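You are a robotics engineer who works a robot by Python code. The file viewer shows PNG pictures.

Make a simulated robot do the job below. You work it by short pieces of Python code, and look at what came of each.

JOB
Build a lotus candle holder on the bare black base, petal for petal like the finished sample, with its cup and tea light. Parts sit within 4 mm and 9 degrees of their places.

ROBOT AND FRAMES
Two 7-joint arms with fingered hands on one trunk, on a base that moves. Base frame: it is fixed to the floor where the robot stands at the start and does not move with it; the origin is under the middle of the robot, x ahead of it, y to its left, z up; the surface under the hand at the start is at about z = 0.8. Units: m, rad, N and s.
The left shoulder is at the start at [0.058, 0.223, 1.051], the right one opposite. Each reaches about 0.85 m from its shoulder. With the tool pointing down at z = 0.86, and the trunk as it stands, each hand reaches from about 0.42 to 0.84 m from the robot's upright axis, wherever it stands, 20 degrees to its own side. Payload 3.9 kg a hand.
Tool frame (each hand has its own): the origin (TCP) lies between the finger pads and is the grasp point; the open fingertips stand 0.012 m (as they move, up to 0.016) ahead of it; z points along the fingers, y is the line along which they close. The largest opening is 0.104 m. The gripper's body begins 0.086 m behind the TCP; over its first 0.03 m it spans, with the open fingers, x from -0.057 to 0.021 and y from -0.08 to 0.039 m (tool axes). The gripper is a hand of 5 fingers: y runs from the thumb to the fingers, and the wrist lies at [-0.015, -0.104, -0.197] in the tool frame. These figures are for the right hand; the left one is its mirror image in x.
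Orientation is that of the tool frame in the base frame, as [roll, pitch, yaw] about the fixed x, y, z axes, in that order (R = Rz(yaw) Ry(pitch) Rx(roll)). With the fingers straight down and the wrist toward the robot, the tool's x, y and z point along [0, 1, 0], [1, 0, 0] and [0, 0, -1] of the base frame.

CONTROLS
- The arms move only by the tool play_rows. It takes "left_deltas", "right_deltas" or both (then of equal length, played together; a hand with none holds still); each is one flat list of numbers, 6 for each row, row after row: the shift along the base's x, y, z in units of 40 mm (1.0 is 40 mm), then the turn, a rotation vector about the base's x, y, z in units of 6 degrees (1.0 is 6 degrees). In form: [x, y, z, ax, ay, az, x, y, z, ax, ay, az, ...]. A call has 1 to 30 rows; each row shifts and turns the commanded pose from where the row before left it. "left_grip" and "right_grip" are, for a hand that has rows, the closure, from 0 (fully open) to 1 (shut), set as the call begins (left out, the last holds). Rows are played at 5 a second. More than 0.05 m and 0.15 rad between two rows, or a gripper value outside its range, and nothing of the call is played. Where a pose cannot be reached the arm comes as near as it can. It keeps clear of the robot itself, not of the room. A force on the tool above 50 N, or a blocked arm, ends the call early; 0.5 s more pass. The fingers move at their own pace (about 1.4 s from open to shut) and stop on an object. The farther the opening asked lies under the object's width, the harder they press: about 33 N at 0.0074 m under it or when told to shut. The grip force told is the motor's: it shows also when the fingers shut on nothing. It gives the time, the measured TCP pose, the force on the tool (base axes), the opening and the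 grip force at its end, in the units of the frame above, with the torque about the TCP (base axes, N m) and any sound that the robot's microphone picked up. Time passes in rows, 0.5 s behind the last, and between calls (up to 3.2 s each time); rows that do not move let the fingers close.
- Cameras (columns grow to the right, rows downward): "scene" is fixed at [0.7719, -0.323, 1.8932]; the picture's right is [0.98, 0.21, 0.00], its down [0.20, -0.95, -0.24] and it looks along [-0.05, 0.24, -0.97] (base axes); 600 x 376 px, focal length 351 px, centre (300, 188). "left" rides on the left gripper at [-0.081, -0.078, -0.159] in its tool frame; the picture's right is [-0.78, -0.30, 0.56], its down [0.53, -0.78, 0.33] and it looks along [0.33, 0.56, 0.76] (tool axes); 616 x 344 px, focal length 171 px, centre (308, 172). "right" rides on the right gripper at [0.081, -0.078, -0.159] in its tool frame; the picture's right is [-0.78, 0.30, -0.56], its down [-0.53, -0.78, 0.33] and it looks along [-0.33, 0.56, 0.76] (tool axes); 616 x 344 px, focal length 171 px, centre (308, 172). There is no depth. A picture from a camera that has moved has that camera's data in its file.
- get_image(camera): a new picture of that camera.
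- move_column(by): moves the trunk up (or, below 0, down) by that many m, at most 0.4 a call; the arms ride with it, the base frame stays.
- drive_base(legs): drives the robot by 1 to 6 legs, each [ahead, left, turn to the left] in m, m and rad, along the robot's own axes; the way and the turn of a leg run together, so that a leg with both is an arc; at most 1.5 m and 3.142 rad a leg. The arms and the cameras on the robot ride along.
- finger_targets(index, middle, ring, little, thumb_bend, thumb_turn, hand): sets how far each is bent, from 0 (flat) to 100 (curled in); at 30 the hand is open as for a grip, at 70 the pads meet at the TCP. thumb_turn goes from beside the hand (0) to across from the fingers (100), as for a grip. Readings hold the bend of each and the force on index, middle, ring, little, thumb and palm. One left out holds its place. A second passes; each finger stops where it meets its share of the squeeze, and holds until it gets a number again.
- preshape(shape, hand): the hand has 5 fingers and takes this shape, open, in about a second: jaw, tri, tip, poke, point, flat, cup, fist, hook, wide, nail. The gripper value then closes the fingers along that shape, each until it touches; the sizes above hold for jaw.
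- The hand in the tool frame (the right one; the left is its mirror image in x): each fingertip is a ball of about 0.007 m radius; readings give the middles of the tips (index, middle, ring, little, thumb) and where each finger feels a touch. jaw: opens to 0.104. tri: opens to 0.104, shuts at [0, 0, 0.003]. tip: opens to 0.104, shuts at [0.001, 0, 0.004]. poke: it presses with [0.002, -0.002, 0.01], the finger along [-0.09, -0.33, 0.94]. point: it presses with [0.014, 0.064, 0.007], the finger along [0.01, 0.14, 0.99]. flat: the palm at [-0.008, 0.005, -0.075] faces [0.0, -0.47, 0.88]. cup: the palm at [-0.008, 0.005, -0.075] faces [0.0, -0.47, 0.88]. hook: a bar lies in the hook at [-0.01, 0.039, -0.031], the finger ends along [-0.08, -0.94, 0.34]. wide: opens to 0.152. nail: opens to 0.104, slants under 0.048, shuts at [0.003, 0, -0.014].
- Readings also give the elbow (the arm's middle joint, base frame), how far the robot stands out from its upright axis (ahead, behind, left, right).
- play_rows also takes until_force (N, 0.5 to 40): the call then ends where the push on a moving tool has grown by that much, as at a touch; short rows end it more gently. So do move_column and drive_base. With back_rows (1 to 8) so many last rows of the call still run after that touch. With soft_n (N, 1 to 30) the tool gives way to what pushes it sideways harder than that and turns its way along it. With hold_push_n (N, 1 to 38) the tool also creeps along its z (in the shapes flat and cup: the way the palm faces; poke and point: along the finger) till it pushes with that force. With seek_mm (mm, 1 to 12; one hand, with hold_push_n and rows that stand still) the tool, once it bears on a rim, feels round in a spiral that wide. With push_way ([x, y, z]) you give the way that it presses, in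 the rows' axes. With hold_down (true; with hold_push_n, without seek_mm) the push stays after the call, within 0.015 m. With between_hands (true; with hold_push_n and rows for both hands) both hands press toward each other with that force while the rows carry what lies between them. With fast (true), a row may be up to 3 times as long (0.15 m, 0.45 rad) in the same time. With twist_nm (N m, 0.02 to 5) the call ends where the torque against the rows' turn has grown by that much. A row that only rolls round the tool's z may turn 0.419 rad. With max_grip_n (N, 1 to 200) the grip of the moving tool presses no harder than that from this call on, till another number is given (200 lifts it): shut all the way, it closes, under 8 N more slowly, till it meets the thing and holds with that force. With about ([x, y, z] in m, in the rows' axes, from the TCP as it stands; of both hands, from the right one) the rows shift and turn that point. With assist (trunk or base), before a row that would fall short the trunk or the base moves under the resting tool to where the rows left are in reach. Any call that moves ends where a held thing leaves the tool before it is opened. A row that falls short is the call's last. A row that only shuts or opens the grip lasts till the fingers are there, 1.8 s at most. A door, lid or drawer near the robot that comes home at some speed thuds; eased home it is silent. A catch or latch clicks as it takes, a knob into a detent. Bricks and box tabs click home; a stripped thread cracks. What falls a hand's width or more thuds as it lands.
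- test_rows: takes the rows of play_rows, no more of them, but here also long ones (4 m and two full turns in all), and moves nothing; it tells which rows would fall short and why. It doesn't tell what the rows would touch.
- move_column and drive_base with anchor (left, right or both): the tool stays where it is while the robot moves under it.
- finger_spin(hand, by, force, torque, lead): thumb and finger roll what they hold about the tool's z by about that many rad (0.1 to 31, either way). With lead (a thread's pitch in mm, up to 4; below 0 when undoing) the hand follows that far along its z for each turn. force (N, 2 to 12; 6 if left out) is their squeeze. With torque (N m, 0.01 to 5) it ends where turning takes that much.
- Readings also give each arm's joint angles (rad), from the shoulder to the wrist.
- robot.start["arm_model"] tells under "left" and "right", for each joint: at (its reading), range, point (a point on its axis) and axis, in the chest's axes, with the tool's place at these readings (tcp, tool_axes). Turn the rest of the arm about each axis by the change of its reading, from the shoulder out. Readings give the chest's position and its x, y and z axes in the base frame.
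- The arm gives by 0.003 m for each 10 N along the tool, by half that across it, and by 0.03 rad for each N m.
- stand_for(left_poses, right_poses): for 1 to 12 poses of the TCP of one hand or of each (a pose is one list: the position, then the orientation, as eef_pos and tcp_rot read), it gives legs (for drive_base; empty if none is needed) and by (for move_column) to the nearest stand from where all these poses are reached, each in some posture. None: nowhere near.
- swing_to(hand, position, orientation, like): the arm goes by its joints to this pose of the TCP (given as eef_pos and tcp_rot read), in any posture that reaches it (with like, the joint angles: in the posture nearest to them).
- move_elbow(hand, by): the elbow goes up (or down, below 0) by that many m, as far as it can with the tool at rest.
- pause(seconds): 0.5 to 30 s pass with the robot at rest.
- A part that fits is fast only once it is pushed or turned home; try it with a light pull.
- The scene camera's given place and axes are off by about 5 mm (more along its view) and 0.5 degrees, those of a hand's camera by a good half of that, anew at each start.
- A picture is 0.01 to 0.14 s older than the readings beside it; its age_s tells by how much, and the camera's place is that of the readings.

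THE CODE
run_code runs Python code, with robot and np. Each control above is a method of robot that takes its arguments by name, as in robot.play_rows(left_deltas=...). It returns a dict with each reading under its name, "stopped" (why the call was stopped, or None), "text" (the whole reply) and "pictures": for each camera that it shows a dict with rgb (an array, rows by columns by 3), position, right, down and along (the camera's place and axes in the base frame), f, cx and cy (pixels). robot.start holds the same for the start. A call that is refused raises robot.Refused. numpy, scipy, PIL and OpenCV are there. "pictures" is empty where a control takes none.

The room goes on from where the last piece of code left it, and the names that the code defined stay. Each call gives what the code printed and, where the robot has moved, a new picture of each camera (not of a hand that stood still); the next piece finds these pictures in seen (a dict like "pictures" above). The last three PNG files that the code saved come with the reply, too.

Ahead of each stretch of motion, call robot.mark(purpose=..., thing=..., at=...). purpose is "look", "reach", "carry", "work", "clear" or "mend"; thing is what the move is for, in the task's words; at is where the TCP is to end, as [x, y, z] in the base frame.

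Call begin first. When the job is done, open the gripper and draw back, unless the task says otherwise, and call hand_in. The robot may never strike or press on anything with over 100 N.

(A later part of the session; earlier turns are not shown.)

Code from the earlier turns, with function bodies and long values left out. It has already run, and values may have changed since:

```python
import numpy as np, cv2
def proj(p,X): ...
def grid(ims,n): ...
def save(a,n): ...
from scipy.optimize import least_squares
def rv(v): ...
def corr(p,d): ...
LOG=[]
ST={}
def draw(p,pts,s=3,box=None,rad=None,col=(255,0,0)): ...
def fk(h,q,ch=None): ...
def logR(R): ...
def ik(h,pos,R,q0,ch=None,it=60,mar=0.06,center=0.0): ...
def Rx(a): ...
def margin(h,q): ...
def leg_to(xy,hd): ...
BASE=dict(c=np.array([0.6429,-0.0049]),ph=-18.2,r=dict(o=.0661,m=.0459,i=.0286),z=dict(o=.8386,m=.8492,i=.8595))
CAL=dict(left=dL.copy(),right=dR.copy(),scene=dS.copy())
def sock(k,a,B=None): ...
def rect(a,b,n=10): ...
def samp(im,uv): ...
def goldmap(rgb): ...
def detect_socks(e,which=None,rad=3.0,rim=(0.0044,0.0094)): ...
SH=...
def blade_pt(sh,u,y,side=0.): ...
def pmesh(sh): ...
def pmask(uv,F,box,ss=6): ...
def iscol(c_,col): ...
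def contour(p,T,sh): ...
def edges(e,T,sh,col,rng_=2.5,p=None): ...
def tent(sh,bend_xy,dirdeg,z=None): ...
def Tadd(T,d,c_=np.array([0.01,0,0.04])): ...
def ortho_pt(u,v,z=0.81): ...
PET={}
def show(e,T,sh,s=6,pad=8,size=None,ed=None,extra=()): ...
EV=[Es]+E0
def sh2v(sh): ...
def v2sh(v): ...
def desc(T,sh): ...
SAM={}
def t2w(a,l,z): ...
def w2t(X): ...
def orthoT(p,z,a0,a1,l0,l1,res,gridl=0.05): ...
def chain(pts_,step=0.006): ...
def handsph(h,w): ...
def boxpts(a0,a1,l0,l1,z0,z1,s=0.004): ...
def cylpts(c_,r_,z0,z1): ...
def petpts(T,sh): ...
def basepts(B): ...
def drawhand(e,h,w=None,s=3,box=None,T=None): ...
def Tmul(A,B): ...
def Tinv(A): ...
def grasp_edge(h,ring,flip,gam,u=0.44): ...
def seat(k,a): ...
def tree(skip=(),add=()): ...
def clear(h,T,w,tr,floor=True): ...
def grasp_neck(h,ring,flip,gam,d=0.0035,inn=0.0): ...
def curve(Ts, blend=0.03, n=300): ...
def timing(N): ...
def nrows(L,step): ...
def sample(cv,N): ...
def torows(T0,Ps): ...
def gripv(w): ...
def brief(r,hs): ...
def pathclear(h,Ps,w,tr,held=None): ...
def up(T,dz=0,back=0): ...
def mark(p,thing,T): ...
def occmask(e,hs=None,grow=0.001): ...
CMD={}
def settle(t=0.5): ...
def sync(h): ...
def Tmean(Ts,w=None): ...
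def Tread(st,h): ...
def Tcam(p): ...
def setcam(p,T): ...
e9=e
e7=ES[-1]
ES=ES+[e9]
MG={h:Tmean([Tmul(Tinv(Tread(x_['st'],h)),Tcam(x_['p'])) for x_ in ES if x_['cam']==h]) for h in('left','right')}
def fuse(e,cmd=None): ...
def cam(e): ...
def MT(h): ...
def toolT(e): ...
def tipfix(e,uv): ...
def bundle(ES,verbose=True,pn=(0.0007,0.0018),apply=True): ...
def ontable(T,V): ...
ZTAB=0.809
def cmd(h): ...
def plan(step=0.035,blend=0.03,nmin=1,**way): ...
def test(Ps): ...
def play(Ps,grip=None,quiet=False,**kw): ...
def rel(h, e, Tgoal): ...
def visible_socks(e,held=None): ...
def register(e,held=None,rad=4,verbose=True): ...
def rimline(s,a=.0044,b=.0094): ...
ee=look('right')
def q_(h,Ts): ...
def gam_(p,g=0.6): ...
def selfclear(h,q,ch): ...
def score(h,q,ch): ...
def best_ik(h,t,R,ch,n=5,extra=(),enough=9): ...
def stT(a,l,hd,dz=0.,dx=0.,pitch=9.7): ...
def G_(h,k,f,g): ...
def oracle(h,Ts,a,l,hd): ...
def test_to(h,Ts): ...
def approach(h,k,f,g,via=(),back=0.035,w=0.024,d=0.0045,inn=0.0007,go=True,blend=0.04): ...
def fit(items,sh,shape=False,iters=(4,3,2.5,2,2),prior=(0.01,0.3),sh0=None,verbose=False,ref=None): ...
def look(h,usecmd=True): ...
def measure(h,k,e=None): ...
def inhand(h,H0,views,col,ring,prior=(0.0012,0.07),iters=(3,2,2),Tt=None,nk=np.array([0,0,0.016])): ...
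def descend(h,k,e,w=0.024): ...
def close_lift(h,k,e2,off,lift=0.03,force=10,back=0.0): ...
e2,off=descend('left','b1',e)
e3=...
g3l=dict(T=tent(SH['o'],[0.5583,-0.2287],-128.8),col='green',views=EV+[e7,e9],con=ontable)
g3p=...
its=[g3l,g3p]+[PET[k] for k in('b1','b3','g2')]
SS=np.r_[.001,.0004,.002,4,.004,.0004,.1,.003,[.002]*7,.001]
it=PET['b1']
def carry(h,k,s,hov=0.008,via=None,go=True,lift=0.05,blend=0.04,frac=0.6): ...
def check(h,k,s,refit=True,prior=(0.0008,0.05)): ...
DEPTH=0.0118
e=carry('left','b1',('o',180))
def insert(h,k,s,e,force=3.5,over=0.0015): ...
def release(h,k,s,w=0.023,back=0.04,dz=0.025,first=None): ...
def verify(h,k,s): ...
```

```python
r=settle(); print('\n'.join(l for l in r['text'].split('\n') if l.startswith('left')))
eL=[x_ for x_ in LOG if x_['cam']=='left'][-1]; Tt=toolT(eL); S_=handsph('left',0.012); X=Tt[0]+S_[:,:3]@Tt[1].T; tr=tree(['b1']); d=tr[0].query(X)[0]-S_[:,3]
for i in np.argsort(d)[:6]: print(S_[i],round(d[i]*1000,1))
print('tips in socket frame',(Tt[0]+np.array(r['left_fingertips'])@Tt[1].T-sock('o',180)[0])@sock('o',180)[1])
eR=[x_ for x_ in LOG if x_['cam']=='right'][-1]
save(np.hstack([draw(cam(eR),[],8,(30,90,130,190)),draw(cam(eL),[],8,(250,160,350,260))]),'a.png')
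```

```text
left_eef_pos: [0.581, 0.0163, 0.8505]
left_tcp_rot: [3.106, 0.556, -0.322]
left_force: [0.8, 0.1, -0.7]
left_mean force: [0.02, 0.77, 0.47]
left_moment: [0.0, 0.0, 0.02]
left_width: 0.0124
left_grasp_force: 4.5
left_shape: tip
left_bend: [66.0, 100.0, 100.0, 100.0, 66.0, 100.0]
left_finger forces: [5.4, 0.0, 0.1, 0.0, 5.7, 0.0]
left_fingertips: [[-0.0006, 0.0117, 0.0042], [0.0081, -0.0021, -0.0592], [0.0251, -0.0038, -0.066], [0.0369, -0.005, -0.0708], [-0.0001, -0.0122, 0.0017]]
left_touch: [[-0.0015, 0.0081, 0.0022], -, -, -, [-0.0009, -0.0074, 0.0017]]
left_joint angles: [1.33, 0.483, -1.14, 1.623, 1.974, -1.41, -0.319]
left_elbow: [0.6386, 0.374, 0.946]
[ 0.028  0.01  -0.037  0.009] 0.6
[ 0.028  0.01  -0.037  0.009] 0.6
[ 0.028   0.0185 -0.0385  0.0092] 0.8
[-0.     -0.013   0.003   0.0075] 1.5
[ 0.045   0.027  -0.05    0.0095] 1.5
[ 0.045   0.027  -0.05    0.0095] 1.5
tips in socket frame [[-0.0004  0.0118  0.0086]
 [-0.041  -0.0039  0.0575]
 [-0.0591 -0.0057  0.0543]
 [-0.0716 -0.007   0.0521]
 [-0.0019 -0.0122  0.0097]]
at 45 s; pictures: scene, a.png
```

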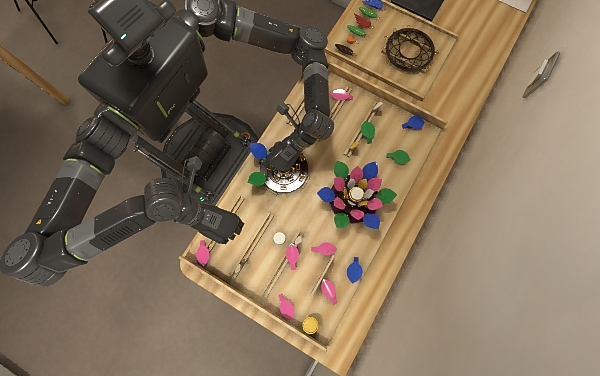

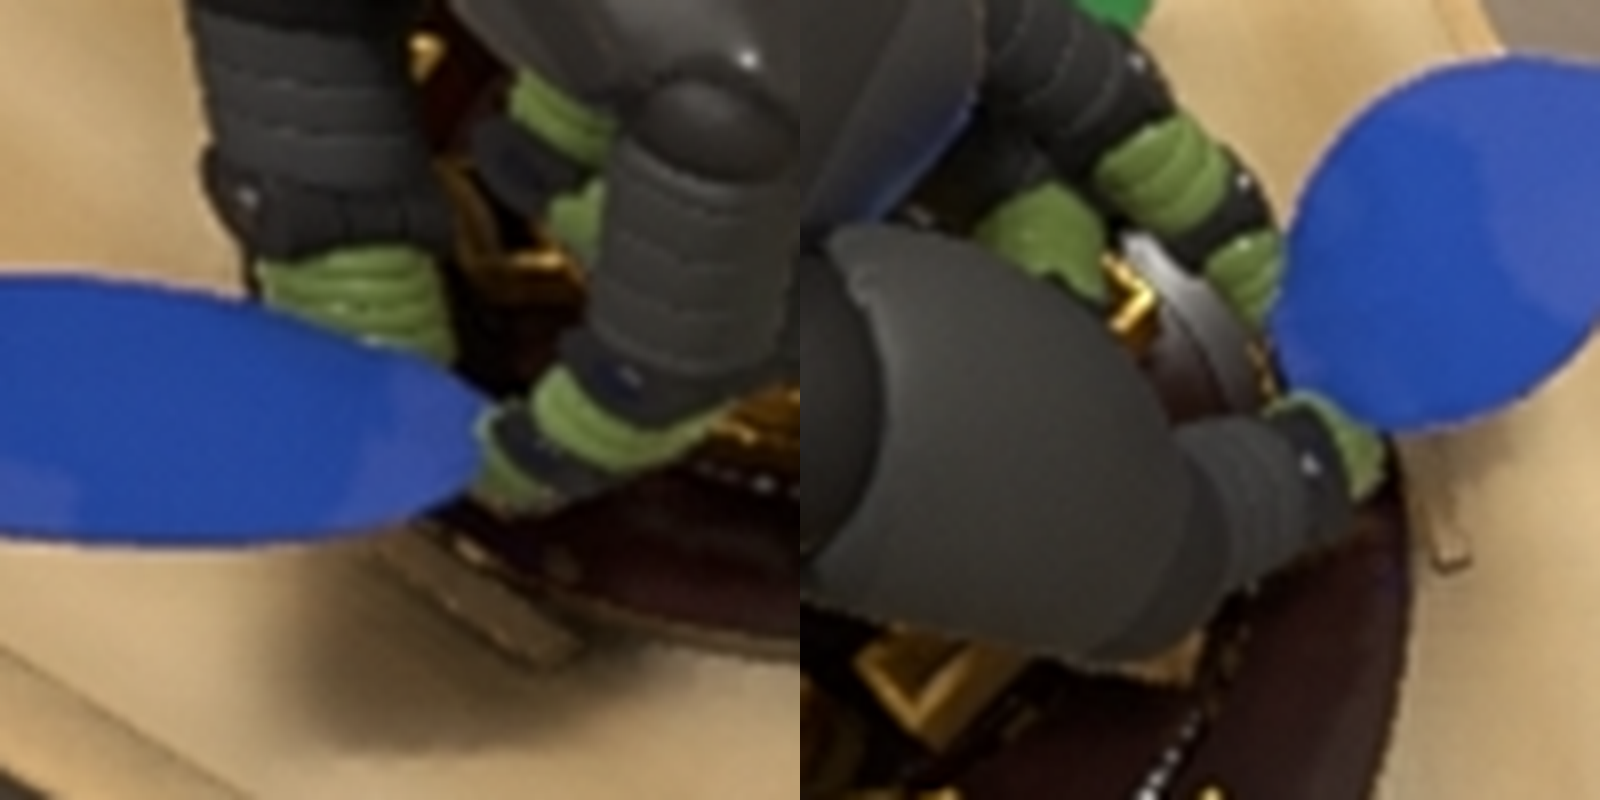

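```python
def ltxt(r,h): print('\n'.join(l for l in r['text'].split('\n') if l.startswith(h+'_') and any(k in l for k in('pos','force','moment','touch','width'))))
T=CMD['left']; print(T[0],toolT(eL)[0])
r=play(dict(left=[up(T,-z) for z in np.arange(0.001,0.0081,0.001)]),until_force=6); ltxt(r,'left')
def recheck(h,k,s):
    it=PET[k]; H=it['H']; e2=look(h,False); register(e2,dict(T=Tmul(toolT(e2),H),ring=it['ring']),verbose=False); Tt=toolT(e2); e2['occ']=occmask(e2,grow=-0.001)
    o='left' if h=='right' else 'right'; eo=look(o); es=look('scene'); eo['d']=[x_ for x_ in LOG if x_['cam']==o][-2].get('d',0)
    H2=inhand(h,H,[e2,eo,es],it['col'],it['ring'],Tt=Tt,prior=(0.002,0.1)); T=Tmul(Tt,H2); it['Tin']=T
    E_=Tmul(Tinv(sock(*s)),T); print(' stem end in socket frame',np.round(E_[0]*1000,1),np.round(np.degrees(logR(E_[1])),1))
    print(' tips over rim',((Tt[0]+np.array(ST[h+'_fingertips'])[[0,4]]@Tt[1].T-sock(*s)[0])@sock(*s)[1]*1000).round(1).tolist())
    save(np.hstack([show(x_,T,SH[it['ring']],size=500,pad=14,extra=[rimline(s)]) for x_ in(e2,eo,es)]),'a.png'); return E_
E_=recheck('left','b1',('o',180))
```

```text
[0.5808 0.0167 0.8503] [0.5821 0.0164 0.8506]
left t 46.8 stop: stopped in row 5 (left hand): the force on the tool changed by as much as was asked; the commanded pose now lies on the row's line, as far along as the tool got pos [0.5827, 0.0165, 0.8501] F [-0.8, 0.2, 1.2] w 0.0106 gf 9.9 ff [8.3, 0.0, 0.0, 0.0, 8.6, 0.0] q [1.33, 0.482, -1.138, 1.62, 1.972, -1.412, -0.323]
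    left joints allow a turn about the tool's z of: [1.396, -3.665] | stopped in row 5 (left hand): the force on the tool changed by as much as was asked; the commanded pose now lies on the row's line, as far along as the tool got
   err mm [ 1.9 -0.2  7.8] deg [0.02 0.05 0.06]
left_eef_pos: [0.5827, 0.0165, 0.8501]
left_force: [-0.8, 0.2, 1.2]
left_moment: [-0.01, -0.04, -0.05]
left_width: 0.0106
left_grasp_force: 9.9
left_finger forces: [8.3, 0.0, 0.0, 0.0, 8.6, 0.0]
left_touch: [[-0.0012, 0.007, 0.0025], -, -, -, [-0.0015, -0.0068, 0.0027]]
 in hand: neck [-1.6 -0.8  1.4] rot change (petal axes) [-0.8 -1.1 -0.2] [47, 33, 27] rms 0.63 sd deg [0.3 0.3 0.5]
 stem end in socket frame [-0.8 -1.1 -5.4] [-0.9 -1.   0.1]
 tips over rim [[-0.6, 11.8, 8.0], [-1.9, -12.3, 8.0]]
at 47 s; pictures: scene, a.png
```

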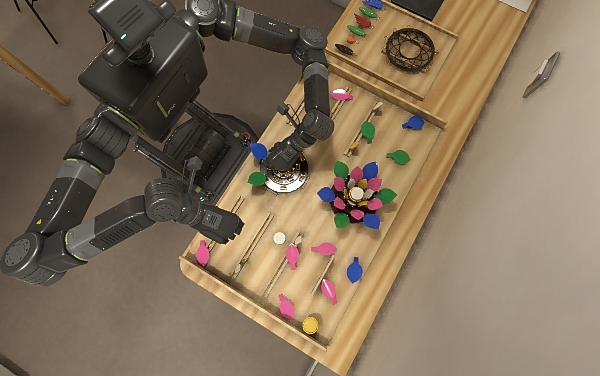

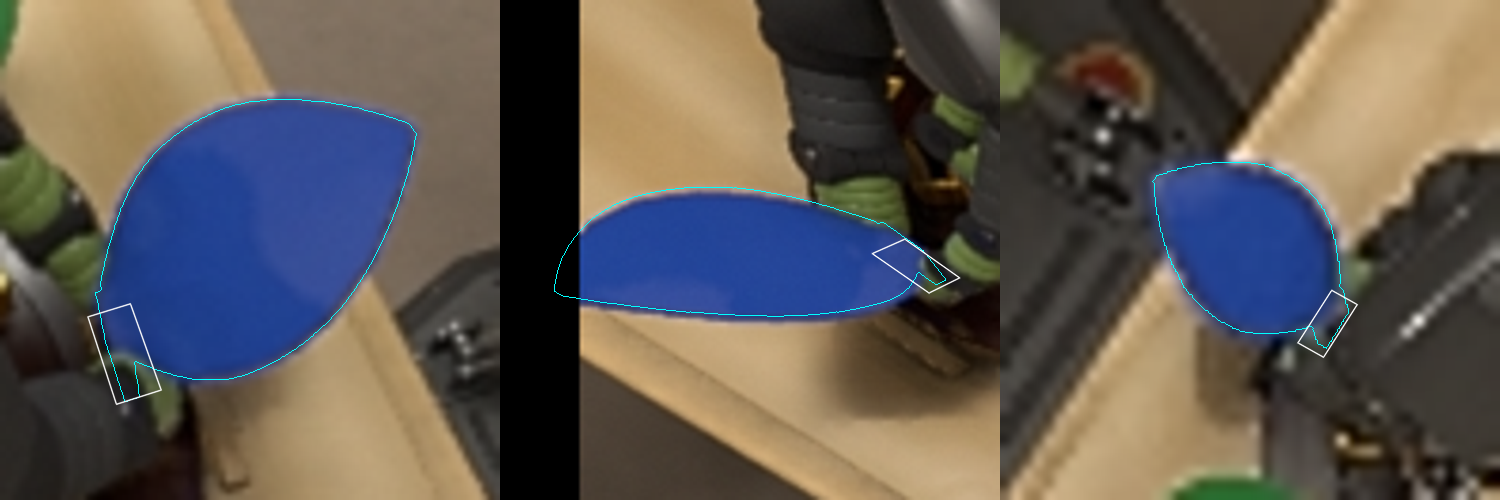

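```python
Rs=sock('o',180)[1]; T=CMD['left']; T1=(T[0]+Rs@np.array([0.0008,0.0011,0.0005]),T[1])
r=play(dict(left=[T1]*6),hold_push_n=4,push_way=[0,0,-1]); ltxt(r,'left')
E_=recheck('left','b1',('o',180))
```

```text
left t 48.3 stop: None pos [0.58, 0.0158, 0.8499] F [1.2, 1.7, 4.8] w 0.0114 gf 10.0 ff [7.8, 0.0, 5.5, 0.0, 9.9, 0.0] q [1.328, 0.482, -1.138, 1.623, 1.969, -1.408, -0.319]
    left joints allow a turn about the tool's z of: [1.396, -3.665]
   err mm [-1.6  0.1 -0.7] deg [-0.13 -0.08  0.  ]
left_eef_pos: [0.58, 0.0158, 0.8499]
left_force: [1.2, 1.7, 4.8]
left_mean force: [1.23, 1.59, 3.71]
left_moment: [-0.11, -0.18, 0.0]
left_width: 0.0114
left_grasp_force: 10.0
left_finger forces: [7.8, 0.0, 5.5, 0.0, 9.9, 0.0]
left_touch: [[-0.0011, 0.0071, 0.0037], -, [0.031, 0.0121, -0.0337], -, [-0.0013, -0.0068, 0.003]]
 in hand: neck [-1.9 -1.2  1. ] rot change (petal axes) [-2.1  1.5 -0.8] [48, 33, 28] rms 0.66 sd deg [0.3 0.3 0.5]
 stem end in socket frame [-0.6 -1.2 -5.4] [-2.1  1.7 -0.5]
 tips over rim [[0.3, 11.8, 7.8], [0.3, -11.4, 8.6]]
at 48 s; pictures: scene, a.png
```

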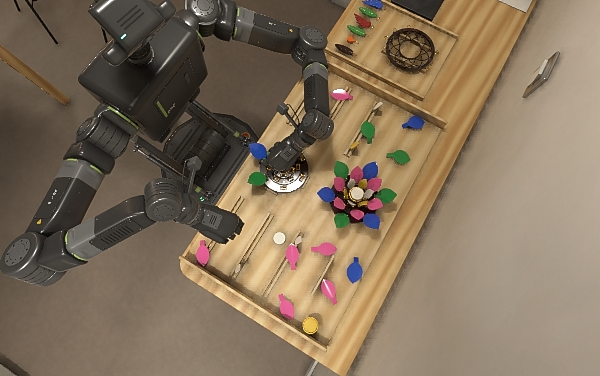

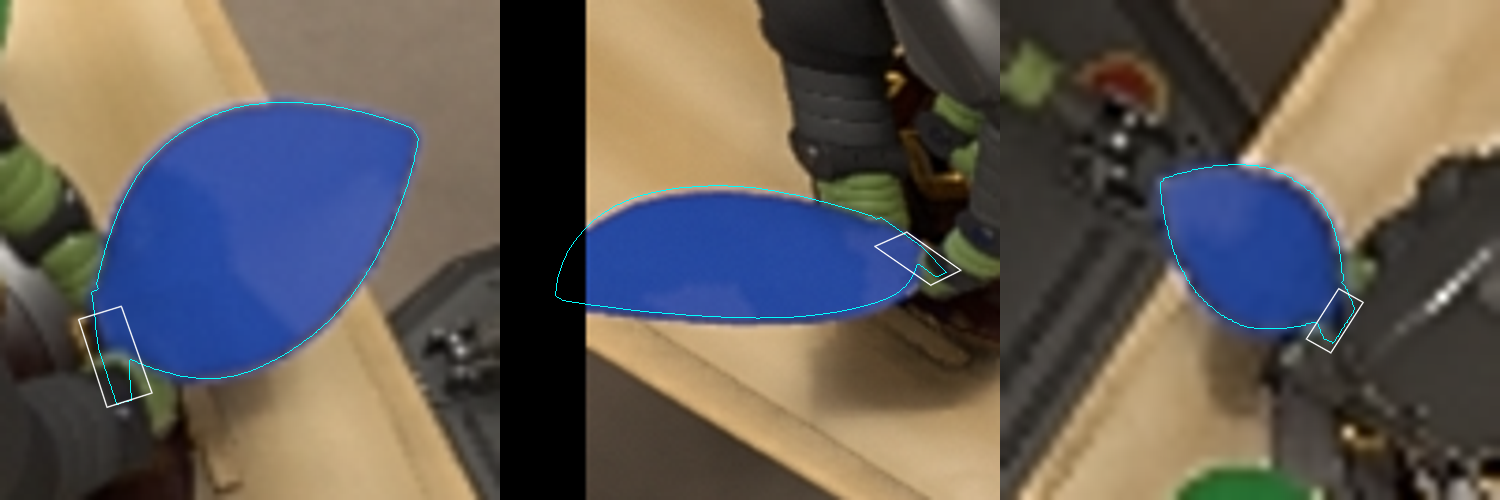

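```python
T=CMD['left']; pin=T[0]+T[1][:,2]*0.003; Ps=[]
for a,dz in((2,0.0),(4,0.0005),(5.5,0.0015),(6.5,0.0025),(7,0.0035)):
    R=rv(Rs[:,1]*np.radians(a))@T[1]; Ps.append((pin-R[:,2]*0.003-[0,0,dz],R))
r=play(dict(left=Ps),grip=dict(left=0.0),max_grip_n=5,until_force=6); ltxt(r,'left')
E_=recheck('left','b1',('o',180))
```

```text
left t 49.9 stop: None pos [0.5797, 0.0145, 0.8462] F [0.4, 2.0, 4.1] w 0.0113 gf 5.4 ff [3.3, 0.0, 0.0, 0.0, 6.0, 0.0] q [1.33, 0.51, -1.14, 1.714, 1.885, -1.356, -0.319]
    left joints allow a turn about the tool's z of: [2.269, -3.84]
   err mm [ 0.  -1.4 -0.4] deg [-0.06  0.21 -0.04]
left_eef_pos: [0.5797, 0.0145, 0.8462]
left_force: [0.4, 2.0, 4.1]
left_moment: [0.03, -0.02, 0.01]
left_width: 0.0113
left_grasp_force: 5.4
left_finger forces: [3.3, 0.0, 0.0, 0.0, 6.0, 0.0]
left_touch: [[-0.0004, 0.0068, 0.0038], -, -, -, [0.0001, -0.0088, 0.0051]]
 in hand: neck [-1.7 -2.  -0.3] rot change (petal axes) [-1.3 -3.4 -0. ] [50, 35, 25] rms 0.68 sd deg [0.3 0.3 0.5]
 stem end in socket frame [-1.5 -1.3 -8.4] [-1.2  3.6  0.2]
 tips over rim [[0.5, 12.4, 4.6], [-0.1, -12.4, 3.5]]
at 50 s; pictures: scene, left, a.png
```

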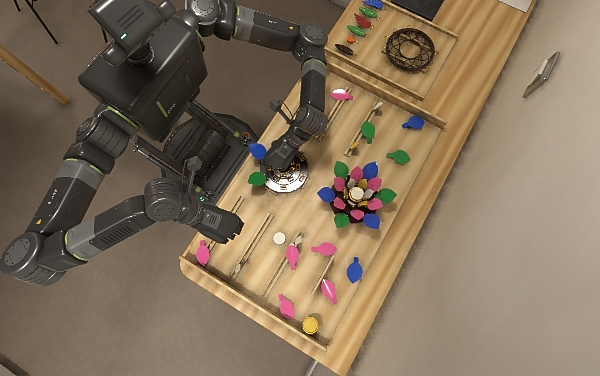

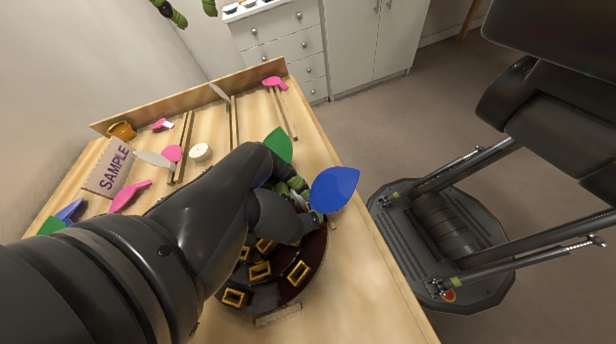

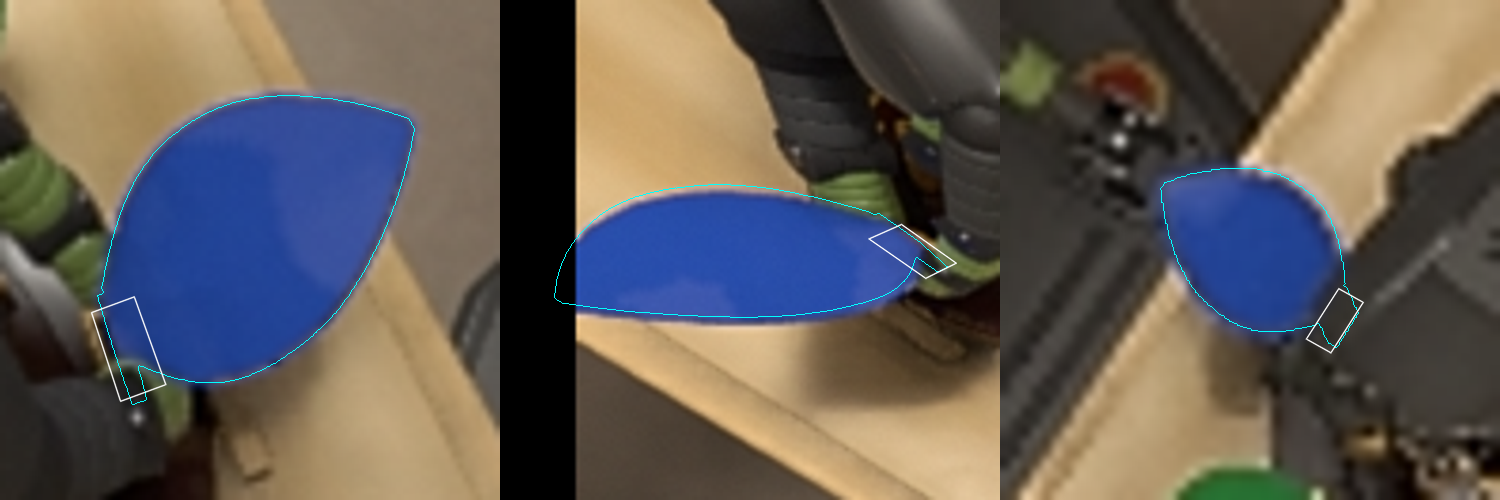

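```python
e=release('left','b1',('o',180))
```

```text
left t 53.8 stop: None pos [0.5958, 0.0128, 0.9071] F [0.1, -0.1, 0.1] w 0.024 gf 0.1 ff [0.1, 0.0, 0.0, 0.0, 0.0, 0.0] q [1.435, 0.475, -1.077, 1.646, 1.958, -1.452, -0.274]
    left joints allow a turn about the tool's z of: [1.396, -3.665]
 placed b1 ('o', 180) [-0.8 -0.2 -6.9] [-0.5  3.5  0.2] [55, 41, 25]
at 54 s; pictures: scene, left, b.png
```

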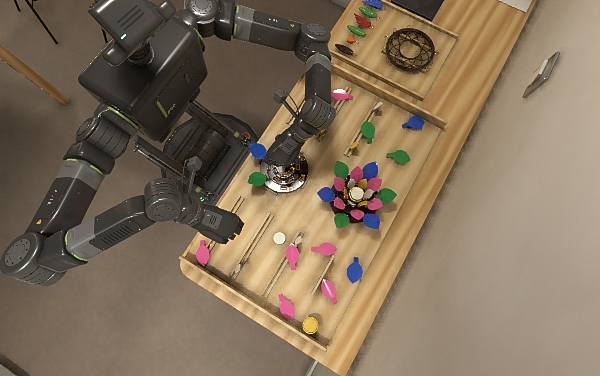

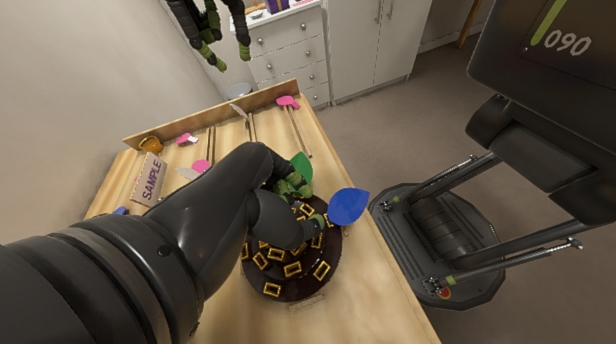

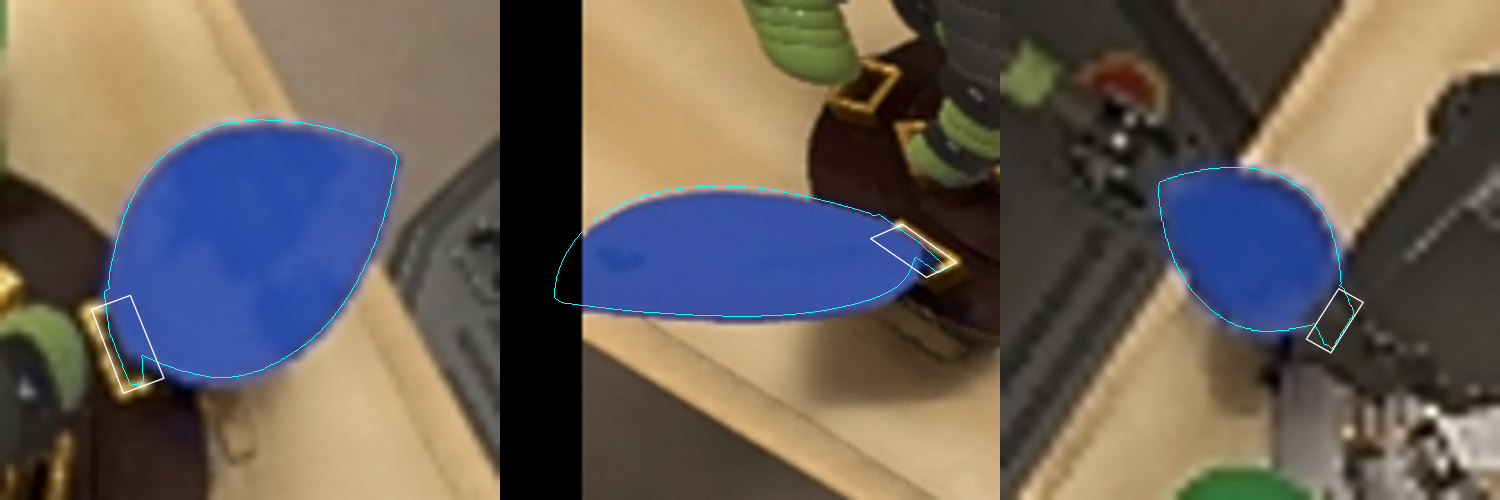

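```python
def fit(items,sh,shape=False,iters=(4,3,2.5,2,2),prior=(0.01,0.3),sh0=None,verbose=False,ref=None):
    v0=sh2v(sh0 or sh); T0=[it['T'] for it in items]
    def W(T,L): return T if L is None else (L[0]+L[1]@T[0],L[1]@T[1])
    for rg in iters:
        obs=[]
        for i,it in enumerate(items):
            it['n']=[]
            for e in it['views']:
                e,L=e if isinstance(e,tuple) else (e,None); p=cam(e); Tw=W(it['T'],L); ed=edges(e,Tw,sh,it['col'],rg,p); it['n'].append(0 if ed is None else len(ed))
                dist=max(0.05,(Tw[0]-p['position'])@p['along']); reg=e.get('reg') or len(e.get('socks',{}))>=3
                near=reg and np.linalg.norm(Tw[0][:2]-BASE['c'])<0.13
                so=0.05 if (e is ref or (L is not None and e['cam']==it.get('hand'))) else (0.25 if e['cam']=='scene' else 0.15 if near else np.hypot(0.0007*171/dist,0.3))
                if ed is not None and len(ed)>4: obs.append((i,p,L,ed,0.7 if e['cam']=='scene' else 0.5,so))
        n=len(items); vs=sh2v(sh); V0=pmesh(sh)[0]; no=len(obs)
        def res(x):
            V=pmesh(v2sh(vs+x[6*n+3*no:]*SS))[0] if shape else V0; out=[]
            Ts=[Tadd(it['T'],x[6*i:6*i+6]) for i,it in enumerate(items)]
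            for j,(i,p,L,ed,sg,so) in enumerate(obs):
                T=W(Ts[i],L); o=x[6*n+3*j:6*n+3*j+3]; uv=proj(p,T[0]+V[ed[:,0].astype(int)]@T[1].T)+o[:2]
                out.append((((uv-ed[:,1:3])*ed[:,3:5]).sum(1)+o[2])/sg); out.append(o/[so,so,0.3])
            for i in range(n):
                c_=np.array([.01,0,.04]); out+= [(Ts[i][0]+Ts[i][1]@c_-T0[i][0]-T0[i][1]@c_)/prior[0],logR(Ts[i][1]@T0[i][1].T)/prior[1]]
                if items[i].get('con'): out.append(items[i]['con'](Ts[i],V))
            if shape: out.append(((vs+x[6*n+3*no:]*SS)-v0)/SS*2)
            return np.concatenate(out)
        N=6*n+3*no+(len(vs) if shape else 0)
        s=least_squares(res,np.zeros(N),loss='huber',f_scale=2.0,x_scale='jac',max_nfev=12)
        for i,it in enumerate(items): it['T']=Tadd(it['T'],s.x[6*i:6*i+6])
        if shape: sh=v2sh(vs+s.x[6*n+3*no:]*SS)
    sd=np.sqrt(np.diag(np.linalg.pinv(s.jac.T@s.jac)))
    for i,it in enumerate(items): it['sd']=sd[6*i:6*i+6]; it['rms']=np.sqrt(np.mean(s.fun**2)); it['off']=s.x[6*n:6*n+3*no].reshape(-1,3).round(2)
    if verbose: print('rms',np.sqrt(np.mean(s.fun**2)),{k:np.round(v,4).tolist() for k,v in sh.items()})
    return sh
def quickreg(e,held=None,rad=4):
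    # pose of one picture from the sockets alone
    vs=visible_socks(e,held)
    for rd in(rad,1):
        sk=detect_socks(e,vs,rad=rd) if vs else {}
        if len(sk)<2: return 0
        X=np.array([sock(*k)[0] for k in sk]); U=np.array([v[0] for v in sk.values()]); L=MG[e['cam']][1].T@(-MG[e['cam']][0])
        f=lambda d:np.r_[((proj(corr(e['p'],CAL[e['cam']]+d),X)-U)/0.3).ravel(),(d[:3]+np.cross(d[3:],L))/0.0007,d[3:]/0.0018]
        e['d']=least_squares(f,np.zeros(6),loss='soft_l1',x_scale=1e-3).x
    e['reg']=len(sk)>=3; return len(sk)
it=PET['b1']; print(quickreg(it['views'][1]),len(it['views'][0]['socks']))
for k in('b1','g3'):
    it=PET[k]; it['views']=PET['b1']['views'][:3]+([ee] if k=='g3' else []); fit([it],SH['o'],iters=(2,2),prior=(0.004,0.1)); E_=Tmul(Tinv(sock(*it['placed'])),it['T']); print(k,np.round(E_[0]*1000,1),np.round(np.degrees(logR(E_[1])),1),it['n'],it['off'].tolist(),it['sd'])
save(grid([show(x_,PET[k]['T'],SH['o'],size=500,pad=10,extra=[rimline(PET[k]['placed'])]) for k in('b1','g3') for x_ in PET['b1']['views']],3),'b.png')
```

```text
7 6
b1 [  0.3   0.9 -10.6] [1.2 1.7 0.6] [56, 46, 24] [[-0.07, 0.06, 0.28], [-0.01, 0.05, 0.86], [0.01, -0.0, 0.08]] [0.0002 0.0002 0.0003 0.0117 0.0084 0.0115]
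g3 [-1.3 -0.5 -9.4] [0.1 3.6 0.6] [30, 54, 32, 39] [[-0.04, -0.14, -0.16], [0.04, -0.09, 0.48], [0.1, 0.02, 0.08], [-0.14, 0.09, -0.47]] [0.0002 0.0002 0.0003 0.0091 0.0099 0.0101]
at 54 s; pictures: b.png
```

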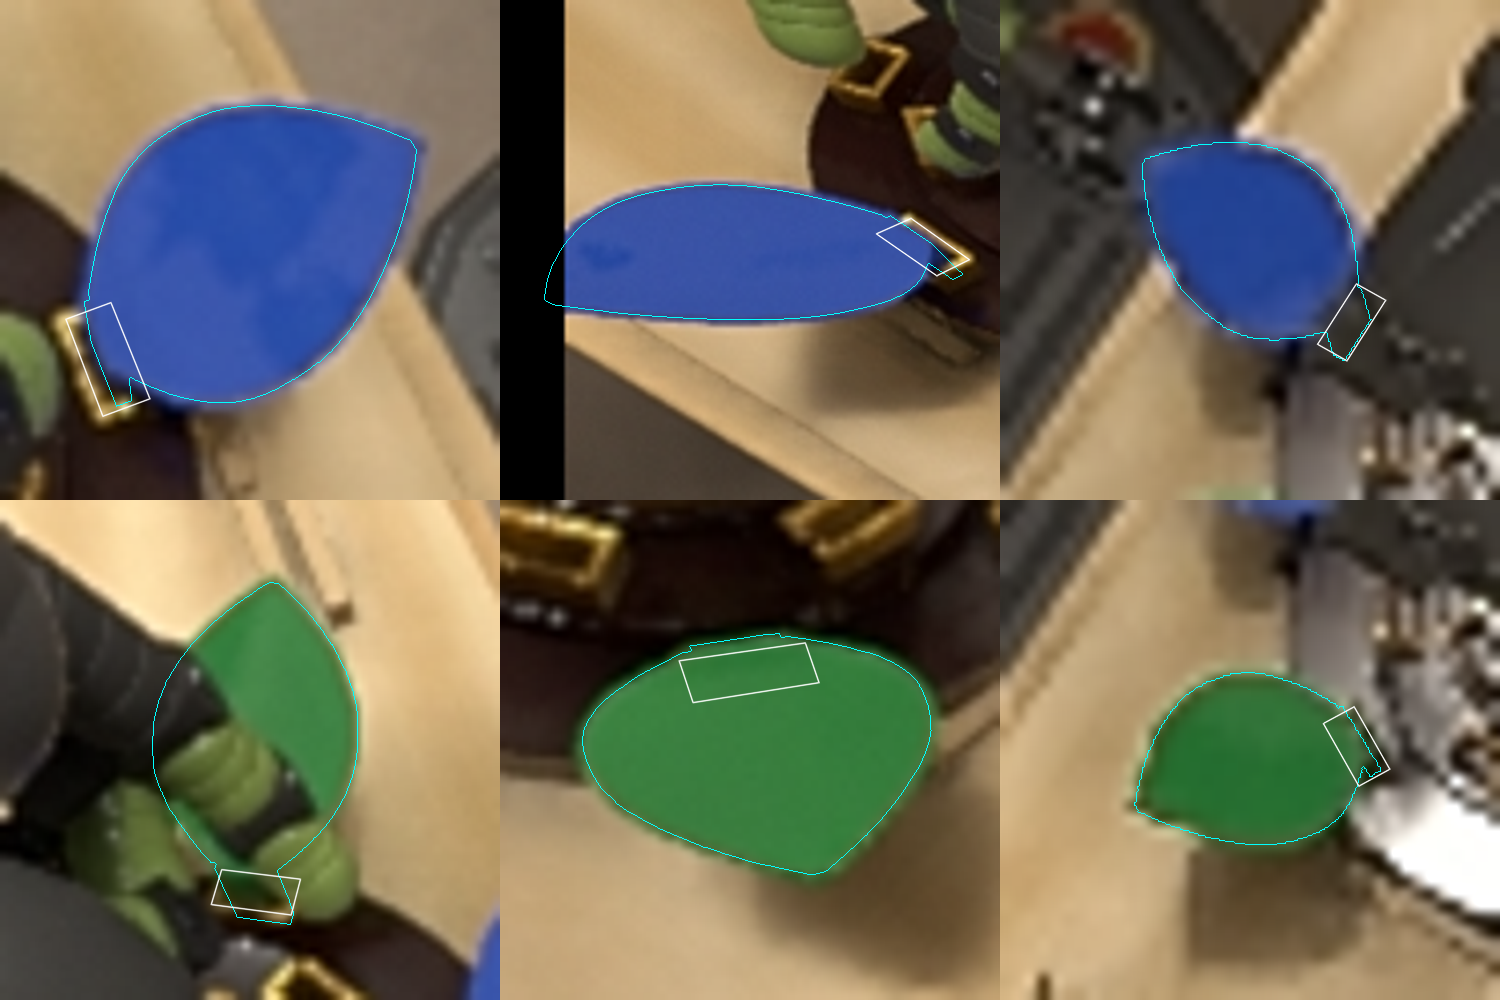

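```python
views=[x_ for x_ in ES if x_['cam']=='scene' or len(x_.get('socks',{}))>=3]
for key,it in SAM.items():
    it['views']=views
SH['m'].update(Ls=.0215,ws=.0128,th=41.)
pk=[PET[k] for k in('p1','p2','p3','p4','p5','p6')]
e_b1=[x_ for x_ in LOG if x_['cam']=='left' and 33<x_['t']<39]
PET['p1']['views']=EV+e_b1[:1]+e_b1[-1:]; 
for k in('p2','p3','p4','p5','p6'): PET[k]['views']=EV+[e7,e9]+[x_ for x_ in ES if x_['cam']=='right'][-1:]+PET['b1']['views'][:1]
for k in('p4','p5','p6'): PET[k]['con']=ontable
for it in pk: fit([it],SH['m'],iters=(3,2))
SH['m']=fit(pk[:4],SH['m'],shape=True,iters=(2,2),verbose=True)
for k in('p1','p2','p3','p4','p5','p6'): fit([PET[k]],SH['m'],iters=(2,)); print(k,desc(PET[k]['T'],SH['m']),PET[k]['n'])
for key,it in SAM.items():
    fit([it],SH[it['ring']],iters=(2,2),prior=(0.004,0.05)); T=it['T']; print(key,desc(T,SH[it['ring']]),'depth %.1f'%((BASE['z'][key[0]]-T[0][2])*1000),it['n'])
for k in('b1','g3'): print(k,desc(PET[k]['T'],SH['o']))
```

```text
rms 0.676397860000003 {'ws': 0.0123, 'ts': 0.0027, 'Ls': 0.0212, 'th': 40.4039, 'Lb': 0.0594, 'tb': 0.0015, 'kv': 0.0517, 'kl': -0.0036, 'w': [0.0071, 0.0126, 0.0175, 0.0193, 0.0175, 0.0124, 0.0064, 0.001]}
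p1 bend [0.7951 0.2954 0.826 ] dir -178.3 beta 54.5 roll -2.6 zmin 0.8124 stem 0.8124 tip 0.8203 [33, 0, 42, 0, 56, 65, 67]
p2 bend [ 0.4546 -0.2944  0.8268] dir -69.3 beta 53.7 roll -1.7 zmin 0.8130 stem 0.8130 tip 0.8218 [53, 70, 0, 40, 0, 52, 20, 64, 51]
p3 bend [ 0.7342 -0.2857  0.8251] dir 106.2 beta 50.3 roll -1.2 zmin 0.8104 stem 0.8104 tip 0.8236 [63, 43, 59, 59, 51, 58, 60, 56, 31]
p4 bend [ 0.7994 -0.2272  0.8231] dir 12.5 beta 60.9 roll -1.4 zmin 0.8106 stem 0.8115 tip 0.8107 [60, 26, 68, 35, 71, 49, 44, 37, 0]
p5 bend [ 0.8696 -0.3551  0.8235] dir 128.1 beta 59.8 roll 0.0 zmin 0.8117 stem 0.8117 tip 0.8123 [61, 0, 1, 11, 40, 4, 5, 0, 1]
p6 bend [ 0.7293 -0.3954  0.8243] dir -51.4 beta 62.1 roll -0.0 zmin 0.8107 stem 0.8132 tip 0.8107 [69, 0, 0, 16, 0, 55, 57, 0, 30]
('o', 0) bend [ 0.9431 -0.0364  0.8508] dir 13.7 beta -1.1 roll 6.1 zmin 0.8287 stem 0.8287 tip 0.8834 depth 9.7 [0, 8, 9, 29, 47, 0, 0, 0, 0, 0, 4, 0, 6, 0]
('o', 60) bend [0.9023 0.0132 0.8486] dir 75.4 beta -4.9 roll -1.9 zmin 0.8269 stem 0.8269 tip 0.8848 depth 11.9 [18, 46, 29, 41, 52, 0, 0, 0, 0, 0, 19, 0, 19, 0]
('o', 120) bend [0.8351 0.     0.8511] dir 132.9 beta -1.5 roll 0.3 zmin 0.8295 stem 0.8295 tip 0.8843 depth 9.5 [0, 0, 5, 16, 38, 0, 0, 0, 0, 0, 6, 0, 34, 0]
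('o', 180) bend [ 0.815  -0.063   0.8519] dir -168.5 beta 1.6 roll 1.0 zmin 0.8302 stem 0.8302 tip 0.8822 depth 8.7 [1, 16, 2, 39, 31, 1, 19, 5, 3, 36, 7, 0, 29, 0]
('o', -120) bend [ 0.8556 -0.1113  0.8518] dir -107.3 beta -0.1 roll -1.4 zmin 0.8302 stem 0.8302 tip 0.8837 depth 8.8 [1, 27, 10, 30, 20, 1, 1, 0, 0, 29, 8, 15, 35, 0]
('o', -60) bend [ 0.921  -0.0991  0.8507] dir -49.8 beta -2.5 roll -0.2 zmin 0.8292 stem 0.8292 tip 0.8848 depth 9.9 [17, 15, 33, 12, 30, 0, 0, 0, 0, 0, 33, 0, 32, 0]
('m', 30) bend [ 0.9138 -0.0175  0.8583] dir 43.1 beta -9.4 roll 2.0 zmin 0.8370 stem 0.8370 tip 0.9088 depth 11.6 [20, 38, 36, 34, 35, 0, 0, 0, 0, 0, 23, 0, 24, 0]
('m', 90) bend [ 0.8719 -0.005   0.8612] dir 99.0 beta -3.4 roll -5.6 zmin 0.8395 stem 0.8395 tip 0.9079 depth 8.9 [44, 20, 46, 12, 38, 0, 0, 0, 0, 0, 43, 0, 55, 0]
('m', 150) bend [ 0.8355 -0.036   0.8642] dir 160.0 beta -1.9 roll -5.2 zmin 0.8425 stem 0.8425 tip 0.9100 depth 5.9 [17, 13, 8, 1, 15, 0, 0, 0, 0, 4, 9, 0, 27, 0]
('m', -150) bend [ 0.845  -0.0788  0.8606] dir -137.5 beta -3.1 roll 0.8 zmin 0.8393 stem 0.8393 tip 0.9074 depth 9.6 [19, 31, 9, 20, 5, 1, 0, 0, 0, 36, 15, 0, 35, 0]
('m', -90) bend [ 0.8893 -0.093   0.8601] dir -74.3 beta -2.2 roll 3.0 zmin 0.8386 stem 0.8386 tip 0.9062 depth 10.1 [36, 38, 46, 43, 4, 0, 0, 0, 0, 0, 47, 0, 50, 0]
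('m', -30) bend [ 0.9227 -0.0653  0.8592] dir -19.4 beta -8.0 roll -0.8 zmin 0.8379 stem 0.8379 tip 0.9089 depth 10.9 [20, 18, 24, 28, 14, 0, 0, 0, 0, 0, 33, 0, 33, 0]
b1 bend [0.5781 0.0172 0.8501] dir 162.5 beta 1.7 roll 1.2 zmin 0.8284 stem 0.8284 tip 0.8802
g3 bend [ 0.5924 -0.0468  0.8512] dir -137.5 beta 3.6 roll 0.1 zmin 0.8297 stem 0.8297 tip 0.8797
at 54 s; pictures: none, as the robot has not moved
```

```python
DEPTH=0.0102; SH['m'].update(kv=0.02)
def othercam(o):
    eo=look(o); quickreg(eo,HELD[0]); return eo
HELD=[None]
def check(h,k,s,refit=True,prior=(0.0008,0.05)):
    it=PET[k]; o='left' if h=='right' else 'right'; sh=SH[it['ring']]
    e=look(h); hp=dict(T=Tmul(toolT(e),it['H']),ring=it['ring']); HELD[0]=hp; register(e,hp); eo=othercam(o); es=look('scene'); es['nodark']=True
    e['occ']=occmask(e,grow=-0.001); Tt=toolT(e)
    if refit: it['H']=inhand(h,it['H'],[e,eo,es],it['col'],it['ring'],Tt=Tt,prior=prior,nk=it.get('nk',np.array([0,0,.016])))
    T=Tmul(Tt,it['H']); E_=Tmul(Tinv(sock(*s)),T); print(' stem end in socket frame',np.round(E_[0]*1000,1),np.round(np.degrees(logR(E_[1])),1))
    save(np.hstack([show(x_,T,sh,size=400,pad=14,extra=[rimline(s)]) for x_ in(e,eo,es)]),'a.png'); return e
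def recheck(h,k,s):
    it=PET[k]; H=it['H']; e2=look(h,False); HELD[0]=dict(T=Tmul(toolT(e2),H),ring=it['ring']); quickreg(e2,HELD[0]); Tt=toolT(e2); e2['occ']=occmask(e2,grow=-0.001)
    eo=othercam('left' if h=='right' else 'right'); es=look('scene')
    H2=inhand(h,H,[e2,eo,es],it['col'],it['ring'],Tt=Tt,prior=(0.001,0.08),nk=it.get('nk',np.array([0,0,.016]))); T=Tmul(Tt,H2); it['Tin']=T
    E_=Tmul(Tinv(sock(*s)),T); print(' stem end in socket frame',np.round(E_[0]*1000,1),np.round(np.degrees(logR(E_[1])),1))
    print(' tips over rim',((Tt[0]+np.array(ST[h+'_fingertips'])[[0,4]]@Tt[1].T-sock(*s)[0])@sock(*s)[1]*1000).round(1).tolist())
    save(np.hstack([show(x_,T,SH[it['ring']],size=400,pad=14,extra=[rimline(s)]) for x_ in(e2,eo,es)]),'a.png'); return E_
def insert(h,k,s,e,force=4,over=0.002):
    it=PET[k]; H=it['H']; CMD[h]=toolT(e); Tpl=Tmul(seat(*s),Tinv(H)); mark('work',it['col']+' petal',Tpl)
    z0=(Tmul(CMD[h],H)[0]-sock(*s)[0])[2]
    zs=[max(z0-0.002,0.005),0.003]+list(np.arange(0.001,-0.006,-0.002))+list(np.arange(-0.0065,-DEPTH-over-0.0005,-0.0012))
    r=play({h:[up(Tpl,DEPTH+z) for z in zs]},until_force=force,quiet=True); print(' ',str(r['stopped'])[:18],'of',len(zs),r[h+'_force'],'w',r[h+'_width'],'gf',r[h+'_grasp_force'],r[h+'_finger forces'],[l for l in r['text'].split('\n') if 'sound' in l or 'click' in l or 'thud' in l])
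    return recheck(h,k,s)
def verify(h,k,s):
    it=PET[k]; HELD[0]=None; e=look(h); register(e,verbose=False); eo=othercam('left' if h=='right' else 'right'); es=look('scene')
    it['views']=[e,eo,es]; fit([it],SH[it['ring']],iters=(3,2,2),prior=(0.003,0.08)); E_=Tmul(Tinv(sock(*s)),it['T'])
    print(' placed',k,s,np.round(E_[0]*1000,1),np.round(np.degrees(logR(E_[1])),1),it['n'])
    save(np.hstack([show(x_,it['T'],SH[it['ring']],size=400,pad=14,extra=[rimline(s)]) for x_ in(e,eo,es)]),'b.png'); return e
def midvia(T0,T1,z,f=0.5,fr=None):
    p=T0[0]*(1-f)+T1[0]*f; p[2]=z; return p,rv(logR(T1[1]@T0[1].T)*(f if fr is None else fr))@T0[1]
fit([PET['g1']],SH['o'],iters=(2,2)); print(desc(PET['g1']['T'],SH['o']))
Tp=Tmul(PET['g1']['T'],G_('left','g1',1,36)); print(np.degrees(logR(Tp[1]@CMD['left'][1].T)))
print([ (g,clear('left',Tmul(seat('o',120),G_('left','g1',1,g)),0.02,tree(['g1']))) for g in(30,36,42)])
approach('left','g1',1,36,via=[midvia(CMD['left'],Tp,0.97,0.55,0.6)],go=False)
```

```text
bend [0.8917 0.1613 0.8266] dir 111.9 beta 37.2 roll 1.3 zmin 0.8085 stem 0.8085 tip 0.8199
[ 24.0921 -17.0371 127.5572]
[(30, (np.float64(0.0013936462289507665), np.str_('base'))), (36, (np.float64(0.0013936462289507769), np.str_('base'))), (42, (np.float64(0.0013936462289507665), np.str_('base')))]
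23 every row is in reach
hand 42 44 49 54 59 64 72 83 96 90 86 86 85 80 69 52 41 38 34 32 34 29 25 min:g1  at grasp (np.float64(0.008795320149515676), np.str_('racks'))
at 54 s; pictures: scene
```

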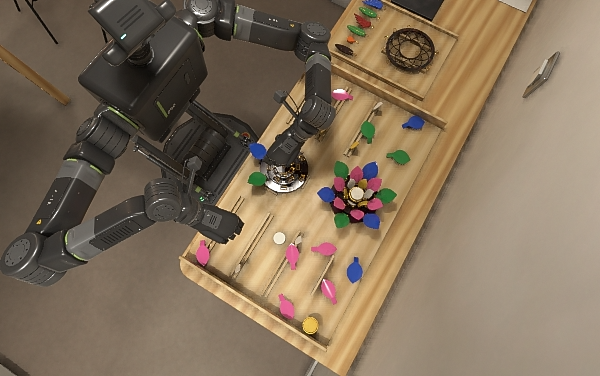

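```python
def armclear(h,q,tr,ch=None):
    t,R,P_,A=fk(h,q,ch); X=np.array(chain([[*P_[1],.06],[*P_[3],.058],[*(P_[3]*.5+P_[5]*.5),.048],[*P_[5],.048]],0.03)); d,j=tr[0].query(X[:,:3]); d=d-X[:,3]
    Xt=w2t(X[:,:3]); fl=np.where(Xt[:,0]>-0.13-X[:,3],X[:,2]-X[:,3]-ZTAB,1); return min(d.min(),fl.min())
def simarm(h,Ps,q=None,ch=None):
    q=np.array(ST[h+'_joint angles'] if q is None else q); out=[]
    for T in Ps: q,er=ik(h,T[0],T[1],q,ch,it=12,mar=0.0); out.append((q,er))
    return out
_pc=pathclear
def pathclear(h,Ps,w,tr,held=None):
    out=[clear(h,T,w,tr) for T in Ps]; j=int(np.argmin([c_[0] for c_ in out[:-2]] or [0])); s='hand %s (%s)'%(' '.join('%.0f'%(c_[0]*1000) for c_ in out),out[j][1])
    if held is not None: s+='\n  petal %s'%' '.join('%.0f'%(tr[0].query(T[0]+held@T[1].T)[0].min()*1000) for T in Ps)
    qs=simarm(h,Ps); ac=[armclear(h,q,tr) for q,_ in qs]
    return s+'\n  arm min %.0f end %.0f q %s elbow z %.3f'%(min(ac)*1000,ac[-1]*1000,np.round(qs[-1][0],2).tolist(),fk(h,qs[-1][0])[2][3][2])
print(armclear('left',[1.33,0.51,-1.14,1.714,1.885,-1.356,-0.319],tree()),armclear('left',[1.33,0.482,-1.138,1.62,1.972,-1.412,-0.323],tree()))
approach('left','g1',1,36,via=[midvia(CMD['left'],Tp,0.97,0.55,0.6)],go=False)
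```

```text
0.03705246870450294 0.03241747949598405
23 every row is in reach
hand 42 44 49 54 59 64 72 83 96 90 86 86 85 80 69 52 41 38 34 32 34 29 25 (y1)
  arm min 58 end 111 q [1.66, 0.62, -1.43, 1.45, 0.87, -1.6, 1.5] elbow z 1.036  at grasp (np.float64(0.008795320149515676), np.str_('racks'))
at 54 s; pictures: scene
```

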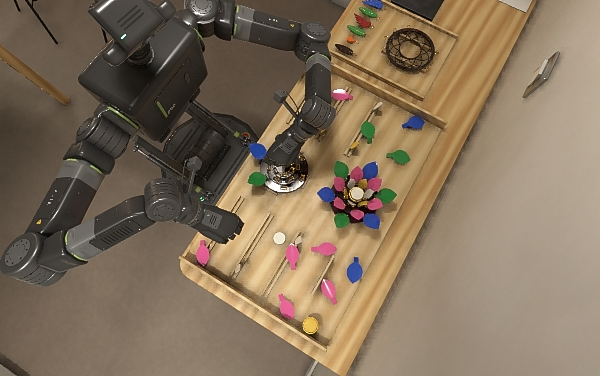

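```python
e=approach('left','g1',1,36,via=[midvia(CMD['left'],Tp,0.97,0.55,0.6)],d=0.004)
```

```text
23 every row is in reach
hand 42 44 49 54 59 64 72 83 96 90 86 86 85 81 69 53 41 39 35 32 35 29 26 (y1)
  arm min 58 end 111 q [1.66, 0.62, -1.43, 1.45, 0.87, -1.6, 1.5] elbow z 1.036  at grasp (np.float64(0.00874591718099614), np.str_('racks'))
left t 59.0 stop: None pos [0.8931, 0.1606, 0.8598] F [0.6, 0.3, 0.4] w 0.0248 gf 0.1 ff [0.0, 0.0, 0.0, 0.1, 0.0, 0.1] q [1.656, 0.627, -1.435, 1.461, 0.876, -1.595, 1.504]
    left joints allow a turn about the tool's z of: [2.443, -1.396]
   err mm [-0.1  1.  -2.1] deg [-0.18 -0.03 -0.14]
 socks 0 []
 was bend [0.8917 0.1613 0.8266] dir 111.9 beta 37.2 roll 1.3 zmin 0.8085 stem 0.8085 tip 0.8199
 now bend [0.8911 0.1615 0.8279] dir 111.6 beta 37.8 roll 0.6 zmin 0.8100 stem 0.8100 tip 0.8205 [39, 0, 32, 0, 36, 8] [0.7 1.1 1.7]
at 59 s; pictures: scene, left, a.png
```

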